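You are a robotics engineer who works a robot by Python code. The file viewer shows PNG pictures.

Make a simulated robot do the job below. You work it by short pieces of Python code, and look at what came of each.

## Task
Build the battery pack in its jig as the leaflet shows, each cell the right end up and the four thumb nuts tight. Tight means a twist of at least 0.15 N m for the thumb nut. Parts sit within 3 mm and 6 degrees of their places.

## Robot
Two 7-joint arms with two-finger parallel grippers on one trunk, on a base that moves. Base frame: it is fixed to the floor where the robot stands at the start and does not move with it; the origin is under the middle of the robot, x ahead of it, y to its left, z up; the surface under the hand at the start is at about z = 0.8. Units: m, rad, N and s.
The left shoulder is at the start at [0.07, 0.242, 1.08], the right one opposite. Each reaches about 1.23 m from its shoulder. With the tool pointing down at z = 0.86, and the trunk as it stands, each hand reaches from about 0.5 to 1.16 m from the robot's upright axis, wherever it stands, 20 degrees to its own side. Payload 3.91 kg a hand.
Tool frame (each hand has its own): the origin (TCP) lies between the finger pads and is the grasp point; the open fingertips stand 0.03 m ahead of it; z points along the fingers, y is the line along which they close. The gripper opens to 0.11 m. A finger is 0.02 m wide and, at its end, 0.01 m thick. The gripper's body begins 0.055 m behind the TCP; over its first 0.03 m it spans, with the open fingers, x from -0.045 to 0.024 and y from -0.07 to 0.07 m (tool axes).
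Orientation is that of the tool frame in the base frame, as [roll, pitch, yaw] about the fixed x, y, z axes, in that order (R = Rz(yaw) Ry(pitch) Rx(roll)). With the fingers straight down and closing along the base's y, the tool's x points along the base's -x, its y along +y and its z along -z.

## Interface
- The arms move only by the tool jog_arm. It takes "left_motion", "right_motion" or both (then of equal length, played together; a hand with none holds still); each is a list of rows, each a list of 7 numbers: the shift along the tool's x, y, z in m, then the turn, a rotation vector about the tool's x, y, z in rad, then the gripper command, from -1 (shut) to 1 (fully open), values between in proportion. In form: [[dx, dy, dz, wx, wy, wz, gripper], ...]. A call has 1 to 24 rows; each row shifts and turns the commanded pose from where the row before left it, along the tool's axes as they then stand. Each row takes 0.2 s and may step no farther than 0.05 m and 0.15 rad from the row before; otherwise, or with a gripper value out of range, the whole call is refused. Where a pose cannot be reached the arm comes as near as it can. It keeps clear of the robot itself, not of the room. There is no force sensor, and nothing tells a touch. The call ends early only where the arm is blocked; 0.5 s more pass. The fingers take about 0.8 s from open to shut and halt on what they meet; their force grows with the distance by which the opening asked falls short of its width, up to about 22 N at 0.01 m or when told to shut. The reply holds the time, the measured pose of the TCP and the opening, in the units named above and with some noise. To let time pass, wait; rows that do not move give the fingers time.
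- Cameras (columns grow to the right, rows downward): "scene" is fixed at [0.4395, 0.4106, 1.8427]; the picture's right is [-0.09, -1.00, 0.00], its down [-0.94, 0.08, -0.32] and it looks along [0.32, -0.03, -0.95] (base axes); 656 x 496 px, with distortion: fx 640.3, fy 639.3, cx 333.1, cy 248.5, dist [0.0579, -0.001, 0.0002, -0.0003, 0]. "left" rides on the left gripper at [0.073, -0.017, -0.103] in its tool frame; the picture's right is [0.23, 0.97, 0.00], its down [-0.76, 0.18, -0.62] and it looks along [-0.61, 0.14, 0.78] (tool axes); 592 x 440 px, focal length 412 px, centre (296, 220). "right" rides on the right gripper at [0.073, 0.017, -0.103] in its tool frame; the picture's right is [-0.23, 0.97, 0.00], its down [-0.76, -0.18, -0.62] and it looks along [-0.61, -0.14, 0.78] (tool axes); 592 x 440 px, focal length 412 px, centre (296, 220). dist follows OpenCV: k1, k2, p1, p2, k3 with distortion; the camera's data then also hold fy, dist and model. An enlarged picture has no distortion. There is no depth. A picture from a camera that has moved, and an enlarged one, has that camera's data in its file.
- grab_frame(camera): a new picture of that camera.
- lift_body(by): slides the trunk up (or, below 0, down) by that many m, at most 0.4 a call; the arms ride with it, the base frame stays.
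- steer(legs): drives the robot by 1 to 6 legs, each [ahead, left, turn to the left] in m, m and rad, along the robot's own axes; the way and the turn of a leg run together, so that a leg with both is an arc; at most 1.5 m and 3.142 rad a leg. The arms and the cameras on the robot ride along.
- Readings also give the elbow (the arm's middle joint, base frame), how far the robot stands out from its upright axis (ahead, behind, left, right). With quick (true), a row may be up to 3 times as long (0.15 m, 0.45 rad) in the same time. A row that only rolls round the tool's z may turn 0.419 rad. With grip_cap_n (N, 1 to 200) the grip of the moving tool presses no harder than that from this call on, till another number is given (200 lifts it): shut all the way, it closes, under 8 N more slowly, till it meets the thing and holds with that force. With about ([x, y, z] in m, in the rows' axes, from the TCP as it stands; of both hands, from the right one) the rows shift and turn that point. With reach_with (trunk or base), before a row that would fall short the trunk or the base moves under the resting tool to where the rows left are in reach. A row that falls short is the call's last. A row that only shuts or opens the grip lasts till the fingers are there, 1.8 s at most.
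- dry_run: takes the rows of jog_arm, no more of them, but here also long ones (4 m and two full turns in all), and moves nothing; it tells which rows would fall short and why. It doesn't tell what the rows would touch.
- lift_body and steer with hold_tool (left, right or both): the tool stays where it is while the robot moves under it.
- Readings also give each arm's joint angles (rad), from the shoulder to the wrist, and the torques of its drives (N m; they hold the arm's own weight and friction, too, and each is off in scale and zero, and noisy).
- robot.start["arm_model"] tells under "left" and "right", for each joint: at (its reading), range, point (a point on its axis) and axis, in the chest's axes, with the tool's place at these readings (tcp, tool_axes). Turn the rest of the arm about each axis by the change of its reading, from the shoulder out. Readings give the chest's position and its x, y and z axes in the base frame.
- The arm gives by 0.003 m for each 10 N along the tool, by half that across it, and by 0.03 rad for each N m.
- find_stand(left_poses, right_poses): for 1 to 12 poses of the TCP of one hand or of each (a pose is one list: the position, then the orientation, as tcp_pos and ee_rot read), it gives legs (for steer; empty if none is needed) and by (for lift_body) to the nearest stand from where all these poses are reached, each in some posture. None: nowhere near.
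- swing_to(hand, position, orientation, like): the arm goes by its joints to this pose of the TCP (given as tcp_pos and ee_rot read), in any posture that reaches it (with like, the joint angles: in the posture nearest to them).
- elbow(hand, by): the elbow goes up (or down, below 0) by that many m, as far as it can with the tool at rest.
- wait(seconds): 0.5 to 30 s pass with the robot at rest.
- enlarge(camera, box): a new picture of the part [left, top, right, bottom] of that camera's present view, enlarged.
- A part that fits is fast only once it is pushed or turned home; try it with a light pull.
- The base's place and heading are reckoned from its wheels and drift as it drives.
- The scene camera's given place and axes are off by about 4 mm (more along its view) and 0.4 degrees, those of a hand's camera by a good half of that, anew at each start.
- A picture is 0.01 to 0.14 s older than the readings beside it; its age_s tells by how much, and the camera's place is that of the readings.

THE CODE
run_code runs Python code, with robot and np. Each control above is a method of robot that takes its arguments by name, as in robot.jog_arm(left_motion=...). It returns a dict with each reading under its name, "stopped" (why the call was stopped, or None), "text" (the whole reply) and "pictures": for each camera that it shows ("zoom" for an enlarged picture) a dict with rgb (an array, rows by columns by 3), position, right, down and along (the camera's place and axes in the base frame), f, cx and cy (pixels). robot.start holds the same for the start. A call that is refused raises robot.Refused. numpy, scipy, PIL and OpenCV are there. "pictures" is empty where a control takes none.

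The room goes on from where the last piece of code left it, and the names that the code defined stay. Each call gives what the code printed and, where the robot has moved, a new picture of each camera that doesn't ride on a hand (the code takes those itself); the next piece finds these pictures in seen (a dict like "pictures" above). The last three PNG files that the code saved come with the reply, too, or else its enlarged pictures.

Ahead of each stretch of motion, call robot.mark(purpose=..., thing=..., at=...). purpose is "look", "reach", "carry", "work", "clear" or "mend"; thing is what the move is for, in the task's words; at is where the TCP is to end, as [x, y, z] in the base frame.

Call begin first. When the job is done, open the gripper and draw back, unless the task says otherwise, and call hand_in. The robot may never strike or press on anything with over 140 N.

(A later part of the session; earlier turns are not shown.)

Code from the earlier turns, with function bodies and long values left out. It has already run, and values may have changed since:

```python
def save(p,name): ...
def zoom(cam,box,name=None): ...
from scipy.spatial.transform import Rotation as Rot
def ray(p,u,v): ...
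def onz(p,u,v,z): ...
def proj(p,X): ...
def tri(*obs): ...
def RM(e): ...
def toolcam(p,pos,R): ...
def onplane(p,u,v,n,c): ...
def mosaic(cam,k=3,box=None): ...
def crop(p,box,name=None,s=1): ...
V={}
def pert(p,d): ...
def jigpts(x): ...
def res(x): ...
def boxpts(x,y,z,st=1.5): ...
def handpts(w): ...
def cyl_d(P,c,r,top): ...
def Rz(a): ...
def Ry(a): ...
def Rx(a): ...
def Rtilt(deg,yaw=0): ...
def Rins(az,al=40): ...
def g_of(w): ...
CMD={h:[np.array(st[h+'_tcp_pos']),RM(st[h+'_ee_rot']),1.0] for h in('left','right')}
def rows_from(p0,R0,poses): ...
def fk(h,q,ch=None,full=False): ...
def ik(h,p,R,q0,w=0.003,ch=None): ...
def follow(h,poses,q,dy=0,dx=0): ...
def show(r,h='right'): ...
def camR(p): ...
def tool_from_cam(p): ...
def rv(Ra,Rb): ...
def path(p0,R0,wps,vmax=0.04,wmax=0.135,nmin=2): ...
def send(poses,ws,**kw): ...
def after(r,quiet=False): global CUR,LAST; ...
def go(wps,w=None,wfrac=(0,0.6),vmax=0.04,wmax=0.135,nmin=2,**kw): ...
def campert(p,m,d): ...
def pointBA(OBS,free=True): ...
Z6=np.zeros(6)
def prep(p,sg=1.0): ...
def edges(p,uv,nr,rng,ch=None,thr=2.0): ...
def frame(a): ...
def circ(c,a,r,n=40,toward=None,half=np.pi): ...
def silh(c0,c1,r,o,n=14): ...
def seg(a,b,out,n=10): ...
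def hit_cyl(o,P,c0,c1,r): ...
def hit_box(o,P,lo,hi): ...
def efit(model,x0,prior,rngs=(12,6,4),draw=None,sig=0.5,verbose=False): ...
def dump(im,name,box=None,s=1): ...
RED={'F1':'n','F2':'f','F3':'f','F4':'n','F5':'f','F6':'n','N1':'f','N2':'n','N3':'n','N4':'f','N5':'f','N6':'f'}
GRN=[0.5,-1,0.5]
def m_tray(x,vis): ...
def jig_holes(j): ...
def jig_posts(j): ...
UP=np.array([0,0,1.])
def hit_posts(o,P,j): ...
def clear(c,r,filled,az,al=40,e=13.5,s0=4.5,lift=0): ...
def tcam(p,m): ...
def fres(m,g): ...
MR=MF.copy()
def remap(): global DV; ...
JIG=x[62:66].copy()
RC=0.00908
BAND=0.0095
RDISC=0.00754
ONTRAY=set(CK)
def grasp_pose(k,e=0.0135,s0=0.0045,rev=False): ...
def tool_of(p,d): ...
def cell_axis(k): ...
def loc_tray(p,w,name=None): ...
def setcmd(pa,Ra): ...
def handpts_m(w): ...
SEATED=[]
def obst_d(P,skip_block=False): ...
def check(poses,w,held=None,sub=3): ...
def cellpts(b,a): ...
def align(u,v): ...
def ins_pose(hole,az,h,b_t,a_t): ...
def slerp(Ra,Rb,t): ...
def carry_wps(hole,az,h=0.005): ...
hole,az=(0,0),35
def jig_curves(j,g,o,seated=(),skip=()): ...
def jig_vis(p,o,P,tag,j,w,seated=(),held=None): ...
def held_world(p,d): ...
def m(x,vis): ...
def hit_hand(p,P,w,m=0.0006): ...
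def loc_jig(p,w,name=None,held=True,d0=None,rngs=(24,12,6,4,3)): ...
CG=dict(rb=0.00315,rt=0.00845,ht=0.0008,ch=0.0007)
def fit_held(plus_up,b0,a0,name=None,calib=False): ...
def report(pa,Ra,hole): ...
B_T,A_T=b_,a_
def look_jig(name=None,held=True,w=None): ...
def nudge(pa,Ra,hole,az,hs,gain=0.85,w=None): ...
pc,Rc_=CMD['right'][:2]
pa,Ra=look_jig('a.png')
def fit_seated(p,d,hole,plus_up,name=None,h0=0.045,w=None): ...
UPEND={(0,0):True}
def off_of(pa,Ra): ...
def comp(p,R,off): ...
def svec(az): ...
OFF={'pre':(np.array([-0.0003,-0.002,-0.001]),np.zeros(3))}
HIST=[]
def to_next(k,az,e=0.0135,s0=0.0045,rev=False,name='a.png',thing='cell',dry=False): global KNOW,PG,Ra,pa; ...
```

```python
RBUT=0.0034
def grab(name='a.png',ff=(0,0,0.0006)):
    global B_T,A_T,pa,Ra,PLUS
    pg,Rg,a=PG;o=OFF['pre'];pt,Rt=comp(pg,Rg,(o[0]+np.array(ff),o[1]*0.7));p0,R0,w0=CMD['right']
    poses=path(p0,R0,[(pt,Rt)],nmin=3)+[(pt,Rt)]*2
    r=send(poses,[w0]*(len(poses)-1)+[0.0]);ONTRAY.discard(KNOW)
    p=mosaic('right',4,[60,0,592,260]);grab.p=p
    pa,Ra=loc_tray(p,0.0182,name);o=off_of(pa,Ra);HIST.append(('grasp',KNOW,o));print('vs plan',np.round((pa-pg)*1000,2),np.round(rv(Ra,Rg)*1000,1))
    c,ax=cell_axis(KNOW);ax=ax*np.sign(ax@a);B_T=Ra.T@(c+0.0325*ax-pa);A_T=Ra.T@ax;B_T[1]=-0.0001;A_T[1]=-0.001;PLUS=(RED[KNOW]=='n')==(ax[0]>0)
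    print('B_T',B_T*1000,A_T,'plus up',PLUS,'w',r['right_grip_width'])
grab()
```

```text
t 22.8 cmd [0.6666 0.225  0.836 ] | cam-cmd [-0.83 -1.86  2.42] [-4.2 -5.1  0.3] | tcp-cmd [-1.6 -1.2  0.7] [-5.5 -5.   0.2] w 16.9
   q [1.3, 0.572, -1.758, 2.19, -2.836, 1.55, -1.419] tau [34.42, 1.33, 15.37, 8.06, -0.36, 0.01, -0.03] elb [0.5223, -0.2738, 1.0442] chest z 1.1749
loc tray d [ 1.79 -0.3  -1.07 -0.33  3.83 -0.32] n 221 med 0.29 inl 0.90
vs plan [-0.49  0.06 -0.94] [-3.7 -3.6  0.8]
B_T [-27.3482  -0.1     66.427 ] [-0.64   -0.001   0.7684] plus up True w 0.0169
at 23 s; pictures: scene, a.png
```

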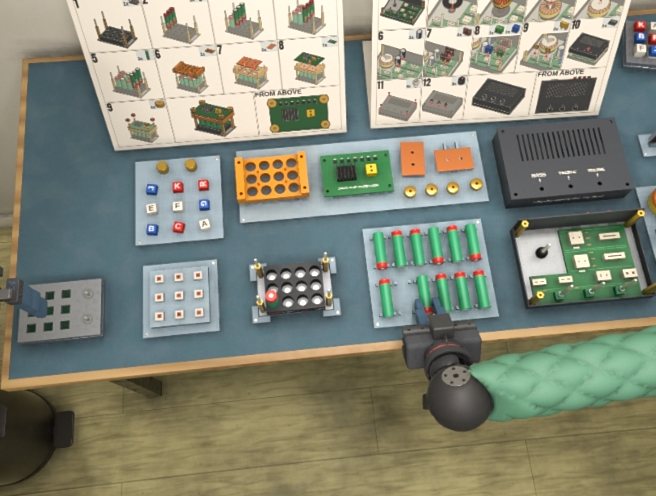

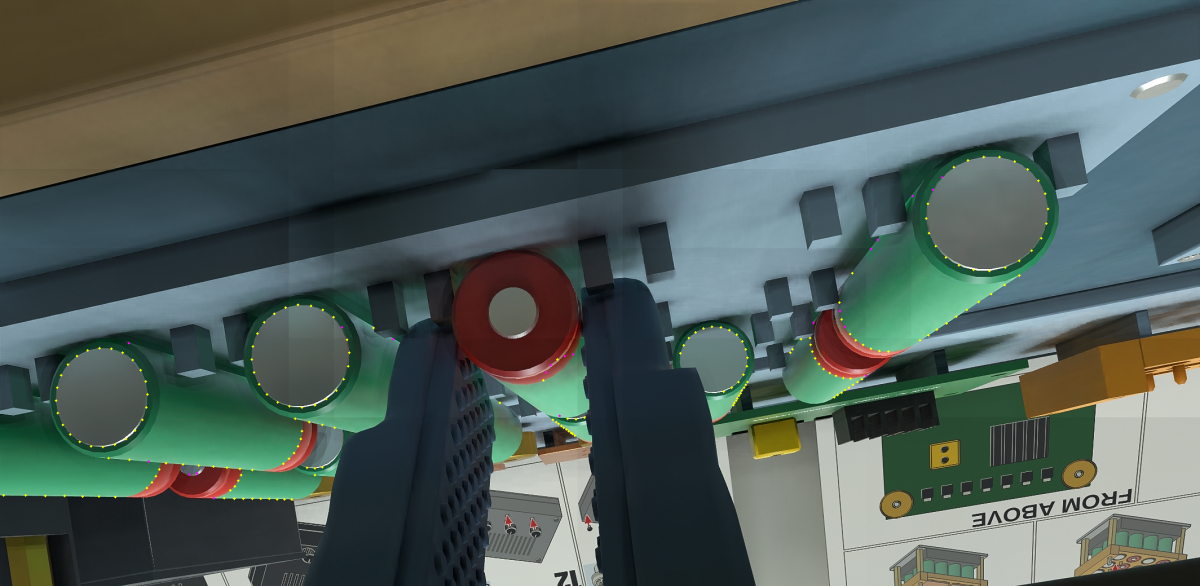

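```python
def best_az(hole,lift,azs=range(-21,64,3),w=0.0212,pref=45):
    Fg,Bd=handpts_m(w);T=[]
    for az in azs:
        p,R=ins_pose(hole,az,-0.020+lift,B_T,A_T);f=obst_d(Fg@R.T+p);b=obst_d(Bd@R.T+p);T.append((az,f['post']*1000,f['seat']*1000,b['post']*1000))
    T.sort(key=lambda t:(-round(min(t[1],t[2],t[3]-1,4.5),1),abs(t[0]-pref)))
    print('lift',lift,' '.join('az%d: %.1f/%.1f/%.0f'%t for t in T[:4]));return T[0][0]
OFF['hov']=(np.array([-0.0004,-0.0004,0.0002]),np.array([0.001,0.001,0.001]))
def carry(hole,az,h=0.006,thing='cell',name='a.png',name2='b.png'):
    global pa,Ra,B_T,A_T
    wps=carry_wps(hole,az,h);wps=wps[:2]+[comp(p,R,OFF['hov']) for p,R in wps[2:]]
    poses=path(*CMD['right'][:2],wps);best=check(poses,0.0182,cellpts(B_T,A_T));print('rows',len(poses))
    assert min(v for kk,v in best.items() if 'post' in kk or 'seat' in kk)>0.002,best
    robot.mark(purpose='carry',thing=thing,at=[float(v) for v in ins_pose(hole,az,-0.014,B_T,A_T)[0]])
    r=send(poses,[0.0]*len(poses));assert r['right_grip_width']>0.014
    B_T,A_T=fit_held(PLUS,B_T,A_T,name2);pa,Ra=look_jig(name);report(pa,Ra,hole);o=off_of(pa,Ra);HIST.append(('hov',hole,o));OFF['hov']=o
hole=(0,1)
for l in(0.004,0.008,0.012): az=best_az(hole,l)
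```

```text
lift 0.004 az54: 5.1/4.8/6 az57: 4.3/5.6/8 az60: 3.5/6.2/10 az51: 5.7/4.1/4
lift 0.008 az54: 5.1/4.8/9 az57: 4.3/5.6/11 az51: 5.7/4.1/7 az60: 3.5/6.2/13
lift 0.012 az54: 5.1/4.8/12 az57: 4.3/5.6/14 az51: 5.7/4.1/10 az60: 3.5/6.2/16
at 23 s; pictures: none, as the robot has not moved
```

```python
az=54;carry(hole,az,thing='cell 2 (plus up)')
```

```text
clear {'fing-post': np.float64(10.6), 'fing-seat': np.float64(12.5), 'fing-tray': np.float64(6.2), 'fing-table': np.float64(7.9), 'held-seat': np.float64(6.3), 'held-table': np.float64(4.3)}
rows 17
t 26.6 cmd [0.7504 0.4623 0.9037] | cam-cmd [ 0.32 -1.99  0.16] [-7.1 -7.6  1.8] | tcp-cmd [ 0.1 -1.  -0.3] [-6.2 -8.   2.3] w 16.9
   q [1.166, 0.094, -1.175, 1.297, -1.391, 1.646, -1.353] tau [48.5, -7.08, 17.06, 11.35, 0.95, -0.89, -0.15] elb [0.5709, -0.0302, 0.9773] chest z 1.1768
held d [-0.    0.05 -0.44  0.12  0.04  3.4   8.37  0.56] n 121 med 0.15 inl 1.00
loc jig d [-0.24  0.63  0.57  1.2   4.92 -0.12] n 221 med 0.10 inl 0.99
foot-hole mm [ 0.04 -1.18  6.89] lean mrad [ 2.2 -5.9] | actual-cmd [-0.53 -1.2   0.8 ] [-5.9 -2.7  1.7]
at 27 s; pictures: scene, b.png, a.png
```

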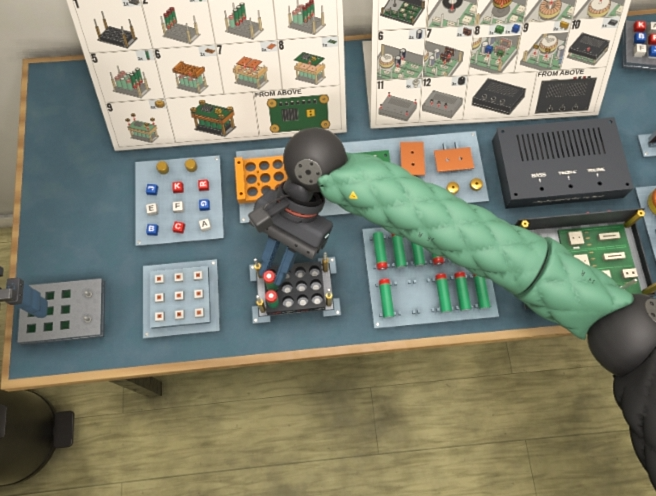

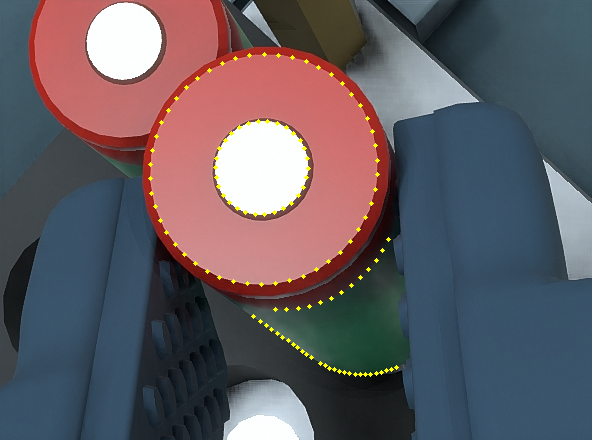

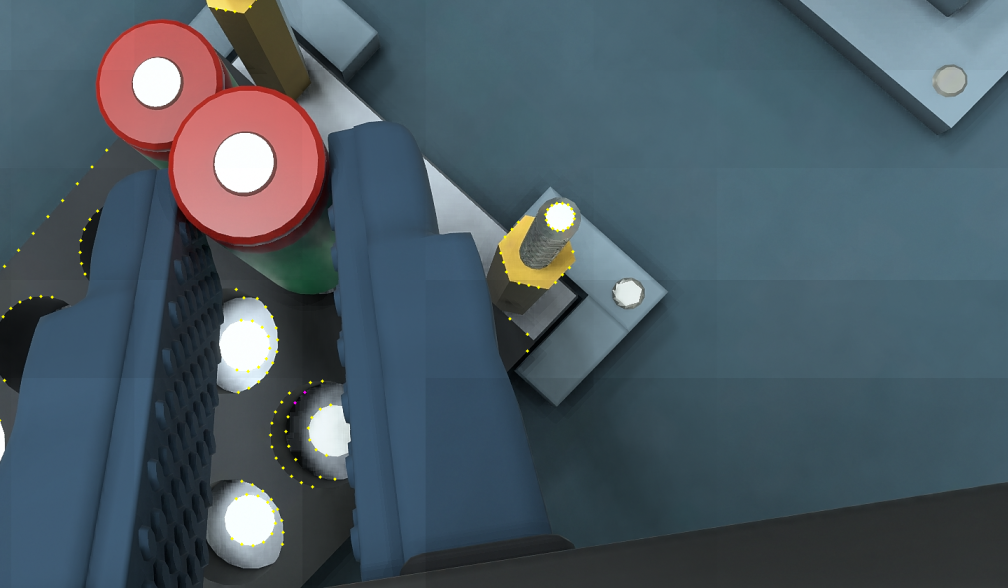

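```python
r=nudge(pa,Ra,hole,az,[0.0045,0.0015],gain=1.1)
pa,Ra=look_jig('a.png');report(pa,Ra,hole);
```

```text
t 27.4 cmd [0.7504 0.4633 0.8982] | cam-cmd [ 0.21 -1.23  0.24] [-1.1 -2.8  2. ] | tcp-cmd [-0.1 -0.5  0.2] [-2.6 -2.1  0.5] w 16.9
   q [1.159, 0.094, -1.173, 1.292, -1.388, 1.641, -1.361] tau [50.0, -10.2, 17.38, 10.84, 0.79, -0.56, -0.05] elb [0.5689, -0.0289, 0.973] chest z 1.1767
loc jig d [-0.48 -0.16 -0.65 -0.33  6.13  0.01] n 223 med 0.14 inl 0.98
foot-hole mm [-0.92  0.2   0.56] lean mrad [-5.2  2.2] | actual-cmd [-1.03 -1.43 -0.3 ] [-1.4  3.3  2. ]
at 27 s; pictures: scene, a.png
```

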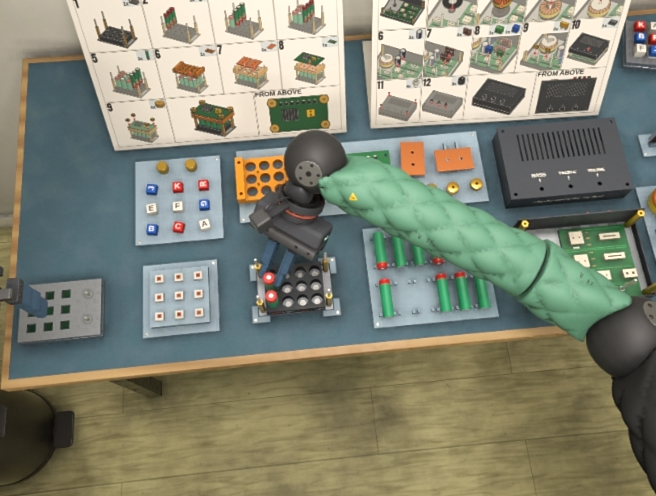

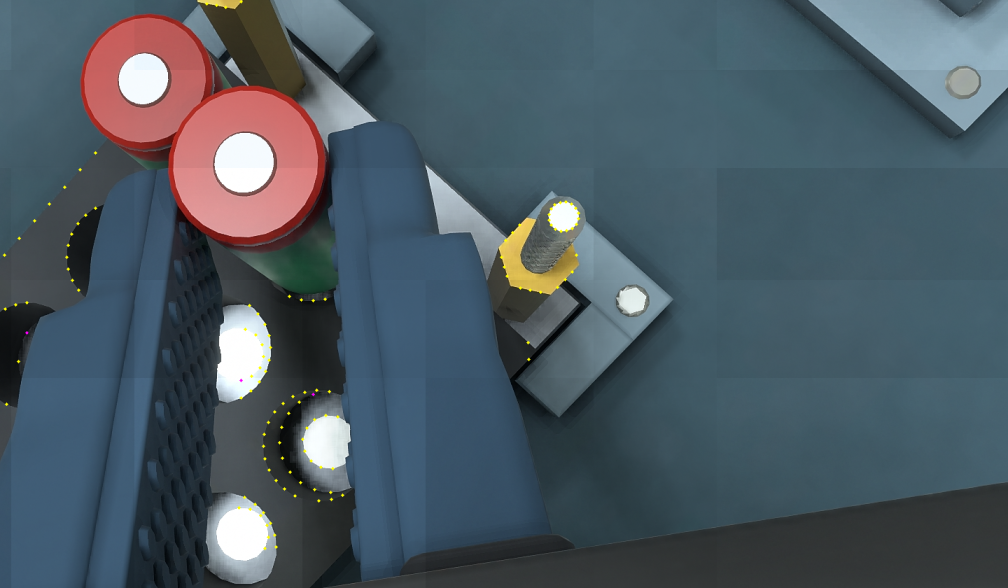

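```python
def nudge(pa,Ra,hole,az,hs,gain=0.85,w=None,rgain=0.0,ff=(0,0)):
    pt,Rt=ins_pose(hole,az,0,B_T,A_T);pc,Rc_=CMD['right'][:2]
    foot=pa+Ra@B_T;e=foot-jig_holes(JIG)[hole]
    Rn=Rot.from_rotvec(rgain*rv(align(Ra@A_T,-UP),np.eye(3))).as_matrix()@Rc_;fc=pc+Rc_@B_T
    poses=[(fc+np.r_[-gain*e[:2]+np.array(ff),h-e[2]]-Rn@B_T,Rn) for h in hs]
    return send(poses,w if w is not None else [CMD['right'][2]]*len(hs))
r=nudge(pa,Ra,hole,az,[0.0005,-0.001,-0.004],gain=0.8)
pa,Ra=look_jig('a.png');b_,a_=fit_held(PLUS,B_T,A_T);report(pa,Ra,hole);
```

```text
t 28.3 cmd [0.7512 0.4632 0.8937] | cam-cmd [-0.12 -0.98 -0.33] [-4.4 -0.5  2. ] | tcp-cmd [-0.9 -1.8  0.9] [-2.6 -2.1  0.5] w 16.9
   q [1.155, 0.093, -1.176, 1.286, -1.389, 1.639, -1.367] tau [46.85, -7.3, 16.73, 9.91, 0.8, -0.5, 0.05] elb [0.5682, -0.0302, 0.9693] chest z 1.1768
loc jig d [-0.62 -0.28  0.84  2.91  3.58 -0.01] n 219 med 0.13 inl 0.96
held d [-0.02  0.01 -0.1   0.03  0.01  3.4   8.37  0.56] n 120 med 0.17 inl 0.99
foot-hole mm [-0.33  0.57 -3.16] lean mrad [-5.   2.1] | actual-cmd [-1.19 -0.9   0.54] [-1.4  3.1  2. ]
at 28 s; pictures: scene, a.png
```

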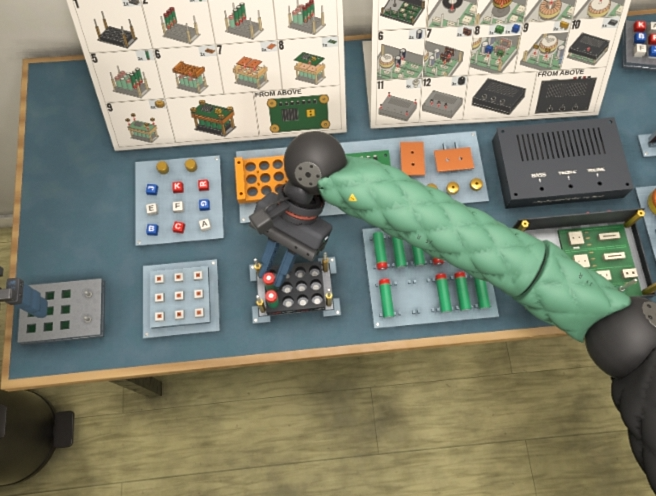

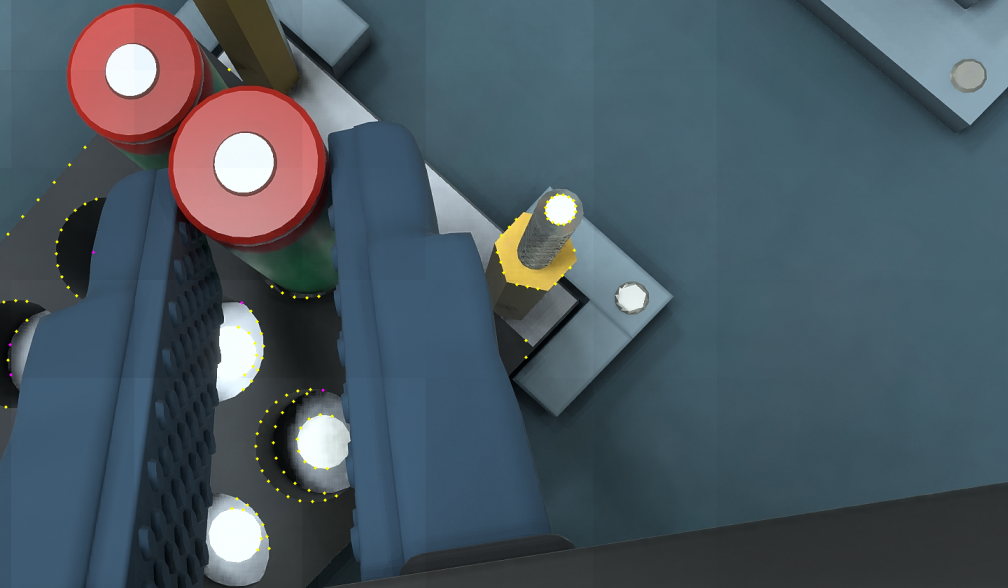

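```python
def seat(hole,az,lift=0.005,name='b.png',w=0.0215):
    global pa,Ra
    h0=(pa+Ra@B_T)[2]-JIG[2];h1=-0.020+lift;assert h0<-0.0015
    hs=list(np.linspace(h0,h1,3)[1:])+[h1]
    r=nudge(pa,Ra,hole,az,hs,gain=0.5,w=[0,0,w])
    SEATED.append(hole);UPEND[hole]=PLUS
    pa,Ra=look_jig(None,held=False);report(pa,Ra,hole);x=fit_seated(look_jig.p,loc_jig.d,hole,PLUS,name,0.0455)
    return abs(x[2]-0.045)<0.0008
ok=seat(hole,az);print(ok)
if ok: to_next('F1',az,e=0.0125,s0=0.004,thing='cell 3 (plus up)')
```

```text
t 29.4 cmd [0.7513 0.4629 0.8818] | cam-cmd [ 0.19 -1.24 -0.67] [-2.4 -9.9  1.1] | tcp-cmd [-2.1 -1.1  1. ] [-3.7 -7.5  1.6] w 21.9
   q [1.147, 0.094, -1.185, 1.285, -1.401, 1.628, -1.377] tau [46.21, -7.88, 16.34, 10.79, 0.83, -0.35, -0.13] elb [0.5648, -0.0289, 0.9667] chest z 1.1768
loc jig d [-0.94 -0.21  0.82 -0.82  5.46  0.76] n 236 med 0.13 inl 0.97
foot-hole mm [  0.12  -0.5  -15.45] lean mrad [2.6 0.3] | actual-cmd [-1.43 -1.56  0.25] [-3.2 -4.4  1.8]
seated (0, 1) top mm [-0.   -0.2  45.07] n 80 med 0.11 inl 1.00
True
clear {'fing-post': np.float64(3.2), 'fing-seat': np.float64(-0.0), 'fing-tray': np.float64(11.6), 'body-post': np.float64(10.5)}
rows 16
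t 33.1 cmd [0.7373 0.2899 0.8611] | cam-cmd [-0.85 -1.27 -0.36] [-5.5 -1.8  1.9] | tcp-cmd [-1.5 -1.1  0.8] [-5.2 -3.   0.7] w 21.9
   q [1.363, 0.44, -1.728, 2.009, -2.738, 1.497, -1.454] tau [41.01, -1.07, 16.96, 7.25, -0.52, -0.47, -0.11] elb [0.56, -0.2121, 1.0709] chest z 1.1768
loc tray d [ 1.58 -0.28  0.86  0.44  3.18 -0.18] n 153 med 0.24 inl 0.90
offset [ 0.7  -1.57  0.09] [-5.   1.4  1.7] vs plan [-0.72  0.7  -1.12]
at 33 s; pictures: scene, b.png, a.png
```

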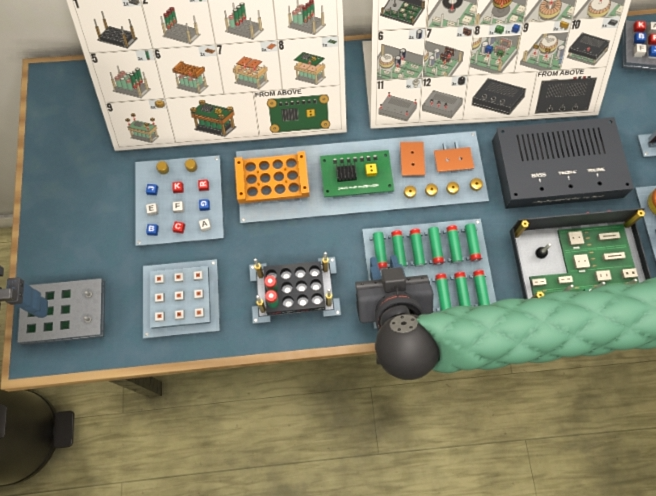

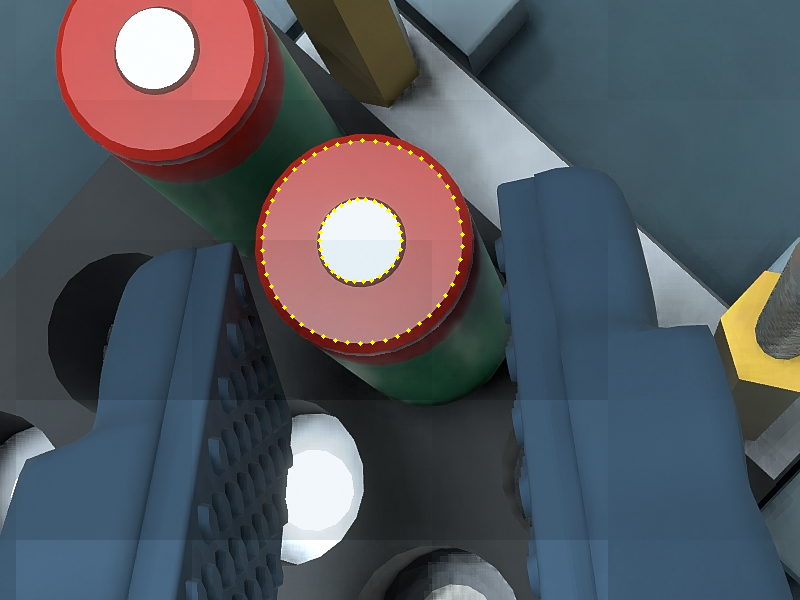

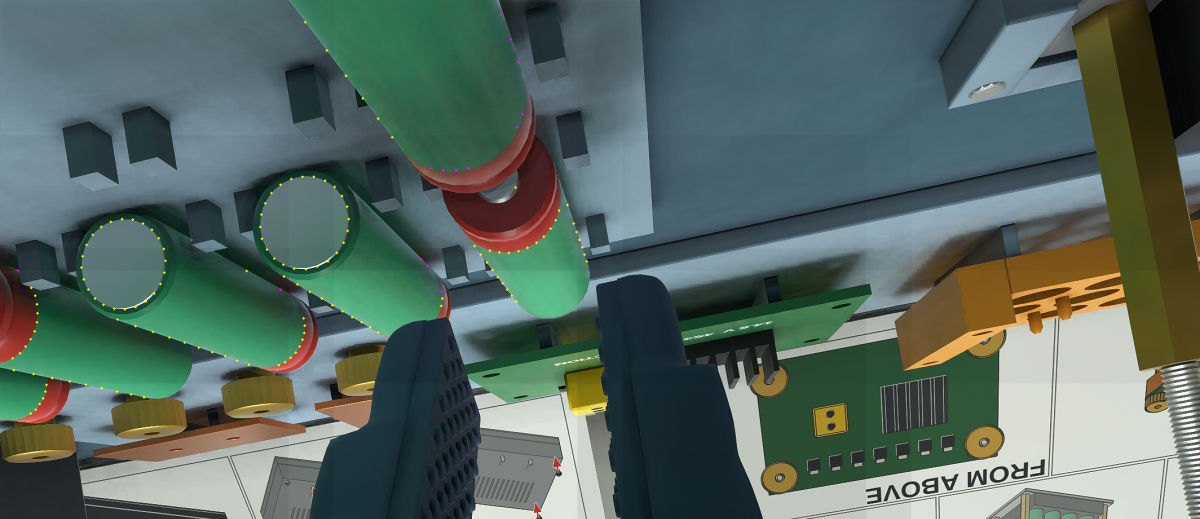

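```python
_check=check
def check(poses,w,held=None,sub=3):
    o=OFF['hov'][0];sv=CMD['right'][0].copy();CMD['right'][0]=sv+o
    b=_check([(p+o,R) for p,R in poses],w,held,sub);CMD['right'][0]=sv;return b
V['P3']=mosaic('right',4,[0,60,592,260]);loc_tray(V['P3'],0.0219);V['P3pose']=(pa.copy(),Ra.copy())
grab(ff=(-0.0004,0,-0.0001))
hole=(0,2)
for l in(0.005,0.009,0.013): az=best_az(hole,l)
```

```text
loc tray d [ 1.61 -0.21  0.84  0.29  3.1  -0.52] n 163 med 0.24 inl 0.91
t 34.5 cmd [0.7505 0.2893 0.8383] | cam-cmd [-1.88 -2.04  1.76] [-3.9 -3.3 -2.1] | tcp-cmd [-1.7 -1.5  0.1] [-5.2 -1.3 -1.9] w 16.8
   q [1.342, 0.435, -1.74, 1.963, -2.759, 1.461, -1.45] tau [40.81, -2.96, 16.58, 6.6, -0.31, -0.32, 0.2] elb [0.5584, -0.2076, 1.0552] chest z 1.1768
loc tray d [ 2.25 -0.03 -1.65  1.35 -2.33  5.03] n 119 med 0.58 inl 0.77
vs plan [0.17 0.14 0.39] [ 1.  -6.7  1.7]
B_T [-25.9451  -0.1     67.9378] [-0.6377 -0.001   0.7703] plus up True w 0.0168
lift 0.005 az42: 3.0/3.3/12 az45: 2.3/4.2/14 az39: 3.4/2.3/10 az48: 1.7/5.1/16
lift 0.009 az45: 3.4/4.2/17 az42: 4.3/3.3/15 az48: 2.5/5.1/19 az39: 5.2/2.3/14
lift 0.013 az45: 3.4/4.2/20 az42: 4.3/3.3/18 az48: 2.5/5.1/22 az39: 5.2/2.3/17
at 35 s; pictures: scene, a.png
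```

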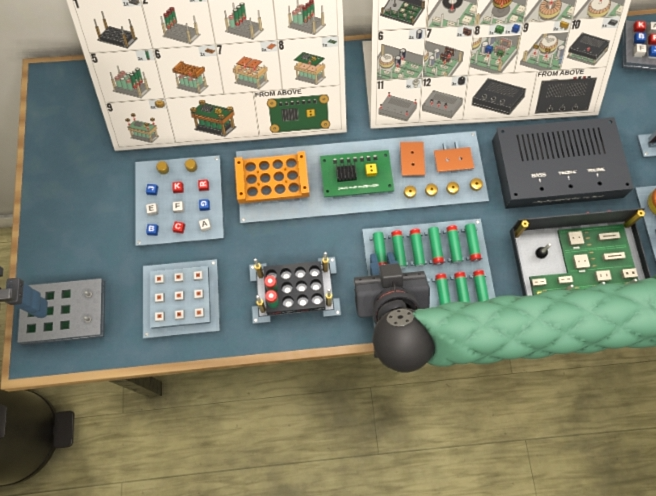

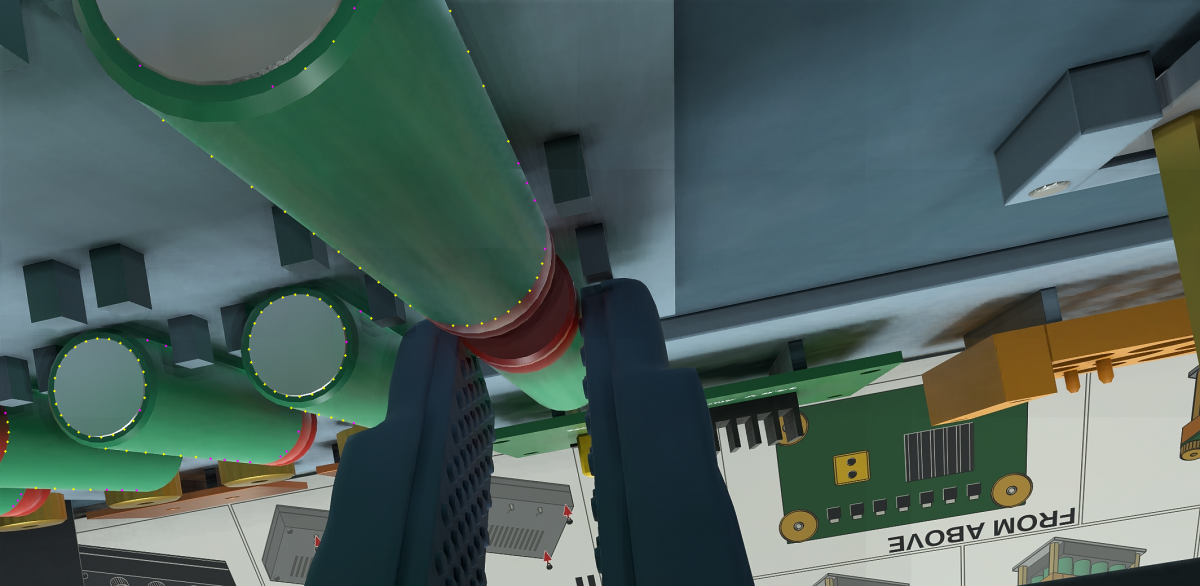

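```python
def enter(hole,az,name='a.png'):
    global pa,Ra
    for it in range(4):
        e=pa+Ra@B_T-jig_holes(JIG)[hole];d=np.linalg.norm(e[:2])
        if e[2]<-0.0018: return True
        if it>0 and e[2]<0.0003 and last_in: print('NOT IN');return False
        last_in=d<(0.0008 if e[2]>0.003 else 0.0012)
        if last_in: r=nudge(pa,Ra,hole,az,[max(e[2]*0.55,0.0007),-0.0005,-0.004],gain=0.85)
        else: r=nudge(pa,Ra,hole,az,[max(0.002,0.6*e[2]),0.002],gain=0.9)
        pa,Ra=look_jig(name);report(pa,Ra,hole)
        if last_in:
            fit_held(PLUS,B_T,A_T)
            if np.abs(fit_held.x[:3]).max()>0.0005: print('CELL MOVED IN HAND');return False
    return (pa+Ra@B_T)[2]-JIG[2]<-0.0018
az=43;carry(hole,az,h=0.005,thing='cell 3 (plus up)');print(enter(hole,az))
```

```text
clear {'fing-post': np.float64(3.9), 'fing-seat': np.float64(11.3), 'fing-tray': np.float64(4.5), 'fing-table': np.float64(10.8), 'held-post': np.float64(4.7), 'held-seat': np.float64(5.8), 'held-tray': np.float64(14.7), 'held-table': np.float64(5.1)}
rows 18
t 38.7 cmd [0.7731 0.4589 0.9024] | cam-cmd [-1.45 -0.29 -0.21] [-5.1 -7.3  1.9] | tcp-cmd [-0.8 -0.2 -0. ] [-3.5 -6.   3.2] w 16.8
   q [1.136, 0.112, -1.129, 1.307, -1.45, 1.562, -1.222] tau [47.95, -6.54, 15.25, 11.88, 1.15, -0.71, -0.19] elb [0.5665, -0.04, 0.9638] chest z 1.1781
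held d [-0.13  0.   -0.91 -0.4   0.13  3.4   8.37  0.56] n 123 med 0.17 inl 1.00
loc jig d [0.55 0.24 0.05 2.04 3.92 1.35] n 244 med 0.13 inl 0.98
foot-hole mm [-0.47  1.35  5.04] lean mrad [5.  1.1] | actual-cmd [-1.39  0.18 -0.1 ] [-3.1 -3.4  3.3]
t 39.3 cmd [0.7735 0.4577 0.8994] | cam-cmd [ 0.25 -1.62 -1.48] [-6.1 -8.2  2.9] | tcp-cmd [-1.7  0.3 -0.6] [-3.5 -6.   3.2] w 16.8
   q [1.133, 0.115, -1.131, 1.307, -1.452, 1.56, -1.227] tau [46.97, -7.04, 18.01, 12.2, 1.27, -0.83, -0.06] elb [0.5645, -0.0409, 0.9621] chest z 1.178
loc jig d [-0.6   0.73  1.76  2.87  4.81  0.57] n 255 med 0.12 inl 0.99
foot-hole mm [ 0.38 -0.59  2.45] lean mrad [5. 1.] | actual-cmd [-0.96 -0.54  0.35] [-3.2 -3.4  3.5]
t 40.3 cmd [0.7731 0.4582 0.8929] | cam-cmd [-1.62 -1.32 -0.89] [-2.2 -5.2  2.1] | tcp-cmd [-1.2  0.7  0.6] [ 0.3 -5.6  3.3] w 16.8
   q [1.127, 0.115, -1.133, 1.304, -1.454, 1.555, -1.234] tau [48.23, -5.77, 16.61, 11.5, 0.78, -0.41, -0.12] elb [0.5625, -0.0394, 0.9603] chest z 1.178
loc jig d [0.59 0.01 1.13 1.69 2.23 1.22] n 254 med 0.13 inl 0.99
foot-hole mm [-0.32 -0.49 -4.02] lean mrad [4.6 3.7] | actual-cmd [-1.3  -1.12  0.28] [-0.5 -3.   3.4]
held d [-0.08  0.04 -0.26  0.32 -0.16  3.4   8.36  0.56] n 123 med 0.29 inl 0.99
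True
at 40 s; pictures: scene, b.png, a.png
```

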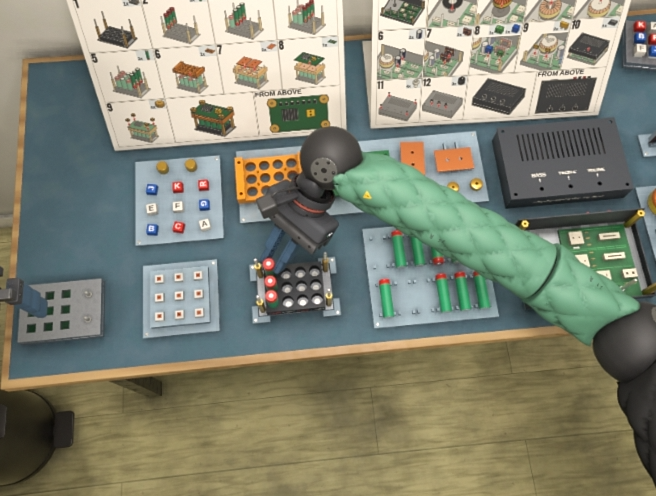

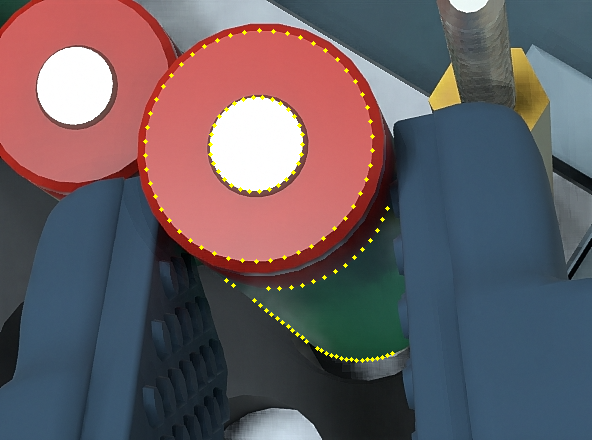

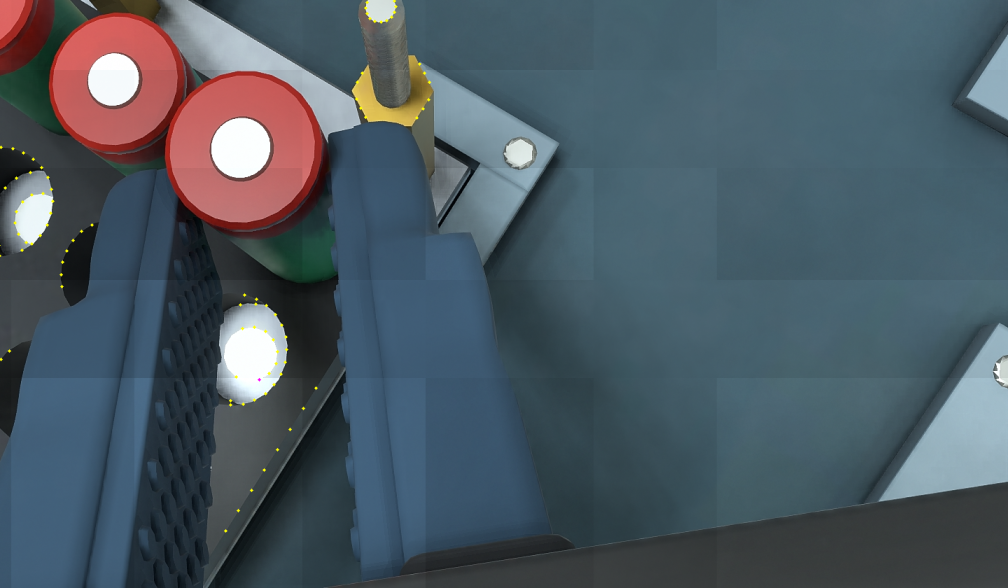

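```python
ok=seat(hole,az,lift=0.008);print(ok)
if ok:
    OFF['hov']=(np.array([-0.001,-0.0007,0.0003]),np.array([-0.002,-0.002,0.002]))
    to_next('N1',az,e=0.013,s0=0.0042,thing='cell 4 (minus up)')
    grab(name=None,ff=(-0.0004,0,-0.0002))
    hole=(1,0)
    for l in(0.005,0.009): az=best_az(hole,l)
```

```text
t 41.1 cmd [0.7733 0.4584 0.8849] | cam-cmd [ 0.53 -1.41 -2.01] [-4.8 -0.6 -2.3] | tcp-cmd [ 1.3 -0.6 -0.7] [-4.6 -1.8 -0.6] w 21.7
   q [1.121, 0.113, -1.138, 1.295, -1.457, 1.55, -1.237] tau [46.97, -8.23, 15.02, 10.61, 0.84, -0.27, 0.01] elb [0.5611, -0.0396, 0.9563] chest z 1.1781
loc jig d [-1.1  -0.49  1.3   2.02  1.34 -1.32] n 263 med 0.14 inl 1.00
foot-hole mm [  0.27  -0.78 -12.96] lean mrad [0.8 1.4] | actual-cmd [-0.74 -1.62 -0.7 ] [-2.8  0.8 -3.6]
seated (0, 2) top mm [ 0.33 -0.23 45.05] n 80 med 0.11 inl 1.00
True
clear {'fing-post': np.float64(4.3), 'fing-seat': np.float64(1.7), 'fing-tray': np.float64(13.2)}
rows 16
t 44.7 cmd [0.6543 0.2884 0.862 ] | cam-cmd [-0.88 -1.76 -0.59] [-1.3 -1.4 -0.4] | tcp-cmd [-0.7 -1.7 -0. ] [-0.1  1.1  1.4] w 21.7
   q [1.372, 0.436, -1.78, 2.164, -2.752, 1.623, -1.34] tau [38.63, -2.67, 17.4, 6.51, -0.41, -0.13, 0.03] elb [0.5605, -0.2083, 1.0703] chest z 1.1751
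loc tray d [1.53 0.1  1.6  0.28 4.79 0.41] n 205 med 0.25 inl 0.96
offset [ 0.61 -1.6   0.4 ] [-1.1  3.4  0. ] vs plan [-0.09 -0.03  0.31]
t 46.4 cmd [0.6667 0.2885 0.8379] | cam-cmd [-0.39 -0.7   1.45] [-2.9 -0.8 -3.9] | tcp-cmd [-1.1  0.6  0.7] [-3.7  1.  -0.6] w 17.0
   q [1.354, 0.431, -1.801, 2.122, -2.779, 1.588, -1.342] tau [36.85, -1.66, 16.07, 7.66, -0.44, 0.01, -0.05] elb [0.5606, -0.2037, 1.0572] chest z 1.175
loc tray d [ 1.53 -1.06 -0.4   0.59  3.31  1.54] n 107 med 0.25 inl 0.87
vs plan [0.92 0.04 0.43] [-1.5  0.1 -2.3]
B_T [-25.7304  -0.1     66.7009] [-0.6429 -0.001   0.766 ] plus up False w 0.017
lift 0.005 az18: 7.7/6.1/6 az15: 8.7/6.9/7 az12: 9.5/7.7/8 az9: 10.2/8.6/10
lift 0.009 az24: 9.8/4.9/7 az21: 9.6/5.5/8 az18: 10.2/6.1/9 az15: 11.3/6.9/10
at 46 s; pictures: scene, b.png, a.png
```

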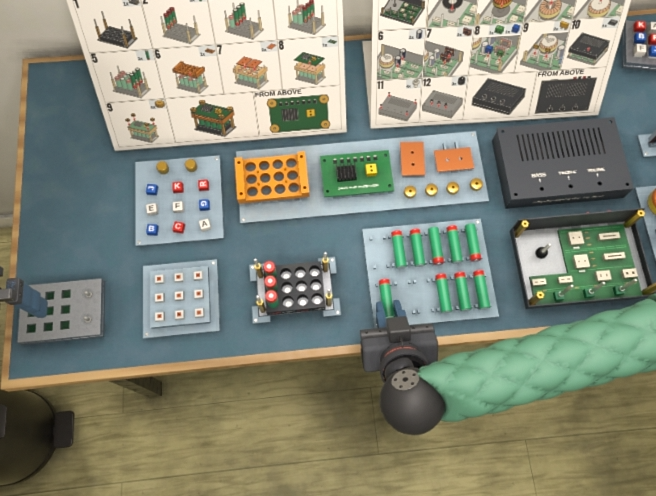

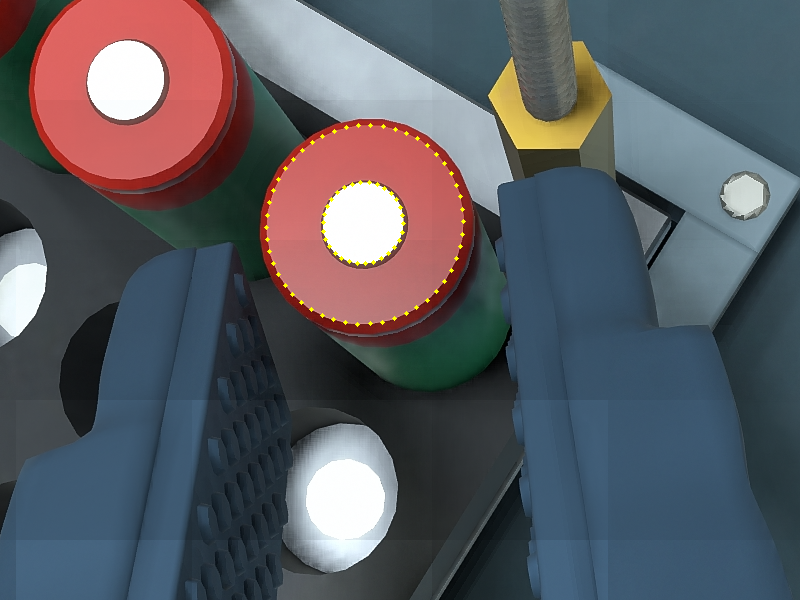

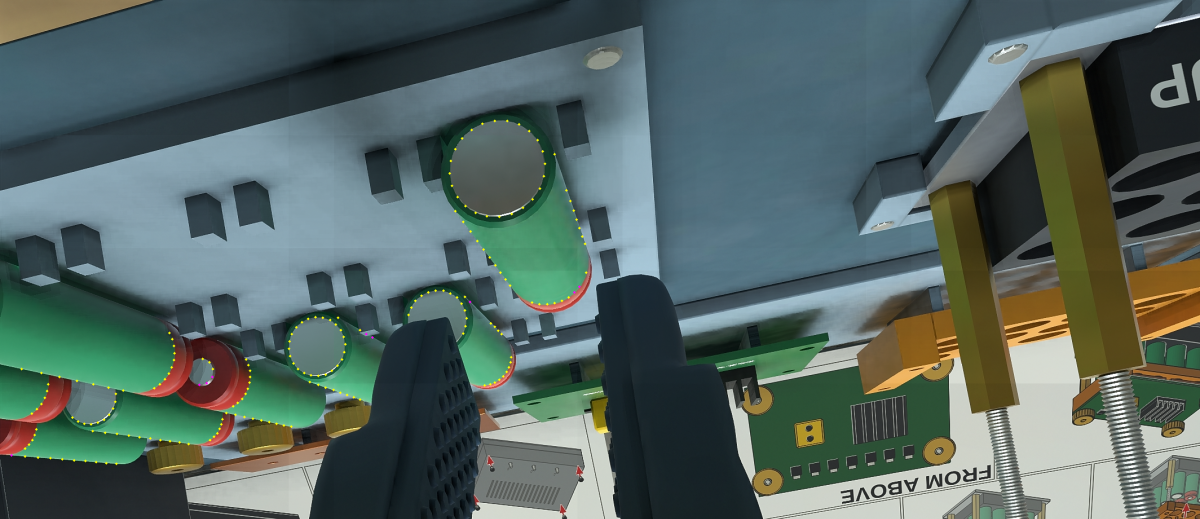

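```python
az=21;carry(hole,az,h=0.005,thing='cell 4 (minus up)')
```

```text
clear {'fing-seat': np.float64(11.9), 'fing-table': np.float64(10.0), 'held-post': np.float64(7.4), 'held-seat': np.float64(5.9), 'held-table': np.float64(4.9)}
rows 19
t 50.6 cmd [0.7182 0.4293 0.9017] | cam-cmd [ 1.06 -1.46 -0.14] [-2.8 -3.1 -3.6] | tcp-cmd [ 0.3 -1.1 -1.5] [-3.1 -2.6 -4.3] w 17.0
   q [1.005, 0.246, -1.059, 1.635, -1.655, 1.391, -0.75] tau [42.12, -6.09, 15.77, 11.45, 0.88, -1.16, -0.06] elb [0.5257, -0.1126, 0.9063] chest z 1.1763
held d [ 0.47 -0.33  1.73  0.13 -0.    3.4   8.37  0.56] n 102 med 0.37 inl 0.94
loc jig d [-0.56  0.1  -0.47  1.6   3.96  1.3 ] n 205 med 0.16 inl 0.97
foot-hole mm [ 0.84 -0.27  2.49] lean mrad [ 3.8 -2.2] | actual-cmd [-0.   -1.18 -0.52] [-1.2  0.9 -2.3]
at 51 s; pictures: scene, b.png, a.png
```

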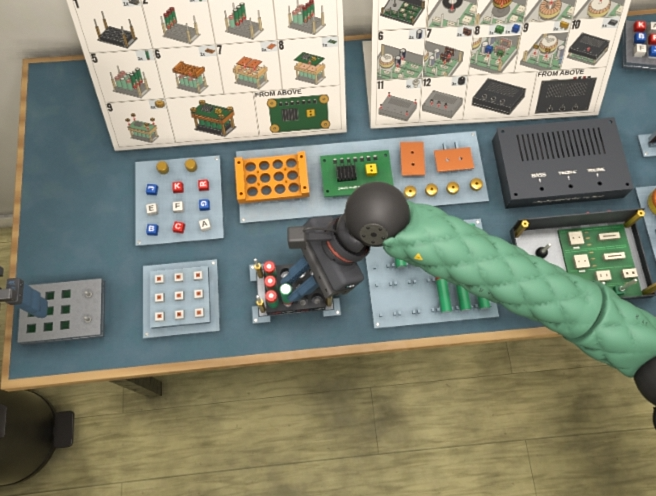

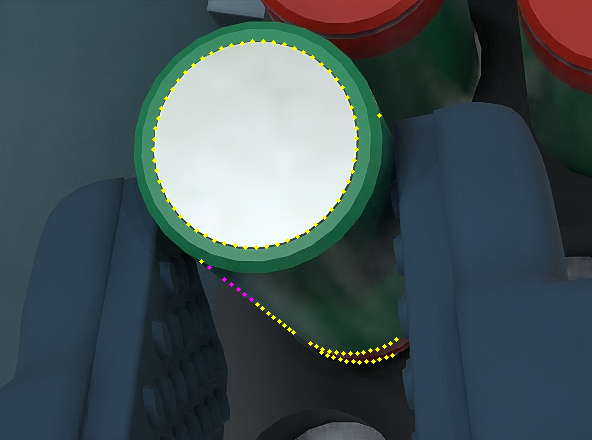

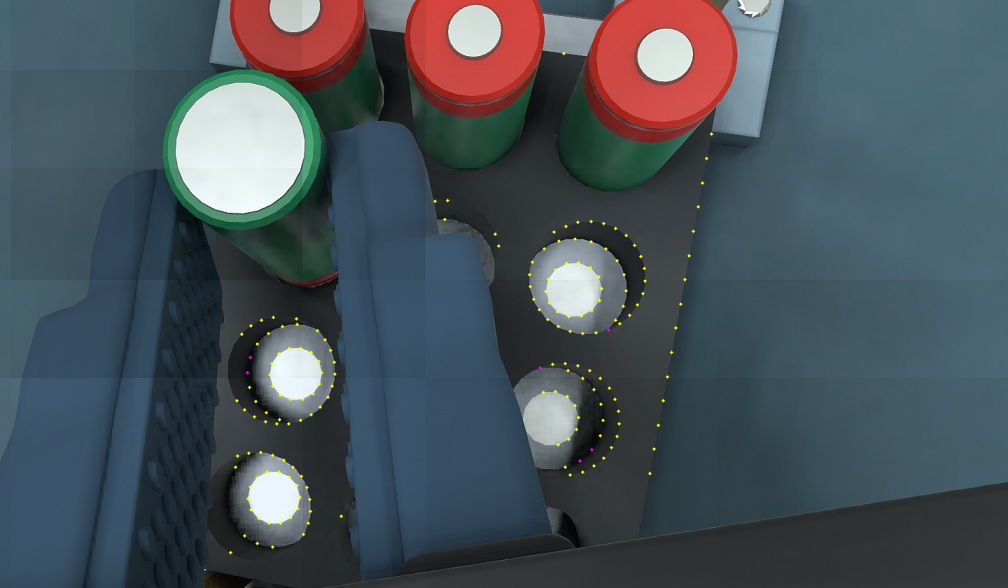

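```python
CG.update(rd=0.00742,hd=0.0003)
def fit_held(plus_up,b0,a0,name=None,calib=False,sax=0.0005):
    p=zoom('right',[245,95,345,200]);q=tcam(p,MR);o=q['position'];a0,e1,e2=frame(a0);t0=b0-0.065*a0;pos,R=tool_of(p,Z6)
    def un(x):
        t=t0+x[0]*e1+x[1]*e2+x[2]*a0;b=b0+x[3]*e1+x[4]*e2+x[2]*a0;a=(b-t)/np.linalg.norm(b-t);return t,t+0.065*a,a
    def m(x,vis):
        t,b,a=un(x);cur=[]
        if plus_up:
            cur+=[(circ(t,a,x[5],30),[-1,-1,-1],0),(circ(t+x[7]*a,a,x[6],50),[-1,-1,-1],0),(circ(t+BAND*a,a,RC,16,o-t,0.8),[-1,1,0],1),(circ(b-CG['ch']*a,a,RC,40,o-t,1.25),GRN,1),(silh(t+0.014*a,b-0.003*a,RC,o,16),GRN,1)]
        else:
            cur+=[(circ(t,a,x[5],50),[-1,-1,-1],0),(circ(t+x[7]*a,a,x[6],40),[0,-1,0],0),(circ(b-BAND*a,a,RC,30,o-t,1.2),[1,-1,0],1),(circ(b-(CG['ht']+CG['ch'])*a,a,RC,30,o-t,1.2),[-1,0.5,0.5],1),(silh(t+0.022*a,b-0.012*a,RC,o,16),GRN,1)]
        return [(p,q,cu,ch,(~hit_hand(p,cu[0]@R.T+pos,0.0182) if occ else None) if vis else None) for cu,ch,occ in cur]
    x0=np.r_[np.zeros(5),[CG['rb'],CG['rt'],CG['ht']] if plus_up else [CG['rd'],CG['rt'],CG['hd']]]
    x,inf=efit(m,x0,lambda x:(x-x0)/np.r_[0.001,0.001,sax,0.001,0.001,[0.0005 if calib else 1e-5],1e-5,[0.0005 if calib else 1e-5]],rngs=(16,10,6,5),sig=0.7)
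    print('held d',np.round(x*1000,2),'n',inf['n'],'med %.2f inl %.2f'%(inf['med'],inf['inl']))
    if name: dump(inf['ims'][0],name)
    fit_held.im=inf['ims'][0];fit_held.x=x
    return un(x)[1:]
b0=np.array([-0.0257304,-0.0001,0.0667009]);a0=np.array([-0.6429,-0.001,0.766]);b0=b0-0.00045*a0
B_T,A_T=fit_held(False,b0,a0,'b.png',True,0.0003);report(pa,Ra,hole);
```

```text
held d [-0.06 -0.05  0.11 -0.08  0.21  7.39  8.36  2.84] n 117 med 0.26 inl 0.84
foot-hole mm [ 1.12 -0.4   4.55] lean mrad [1.1 2. ] | actual-cmd [-0.   -1.18 -0.52] [-1.2  0.9 -2.3]
at 51 s; pictures: b.png
```

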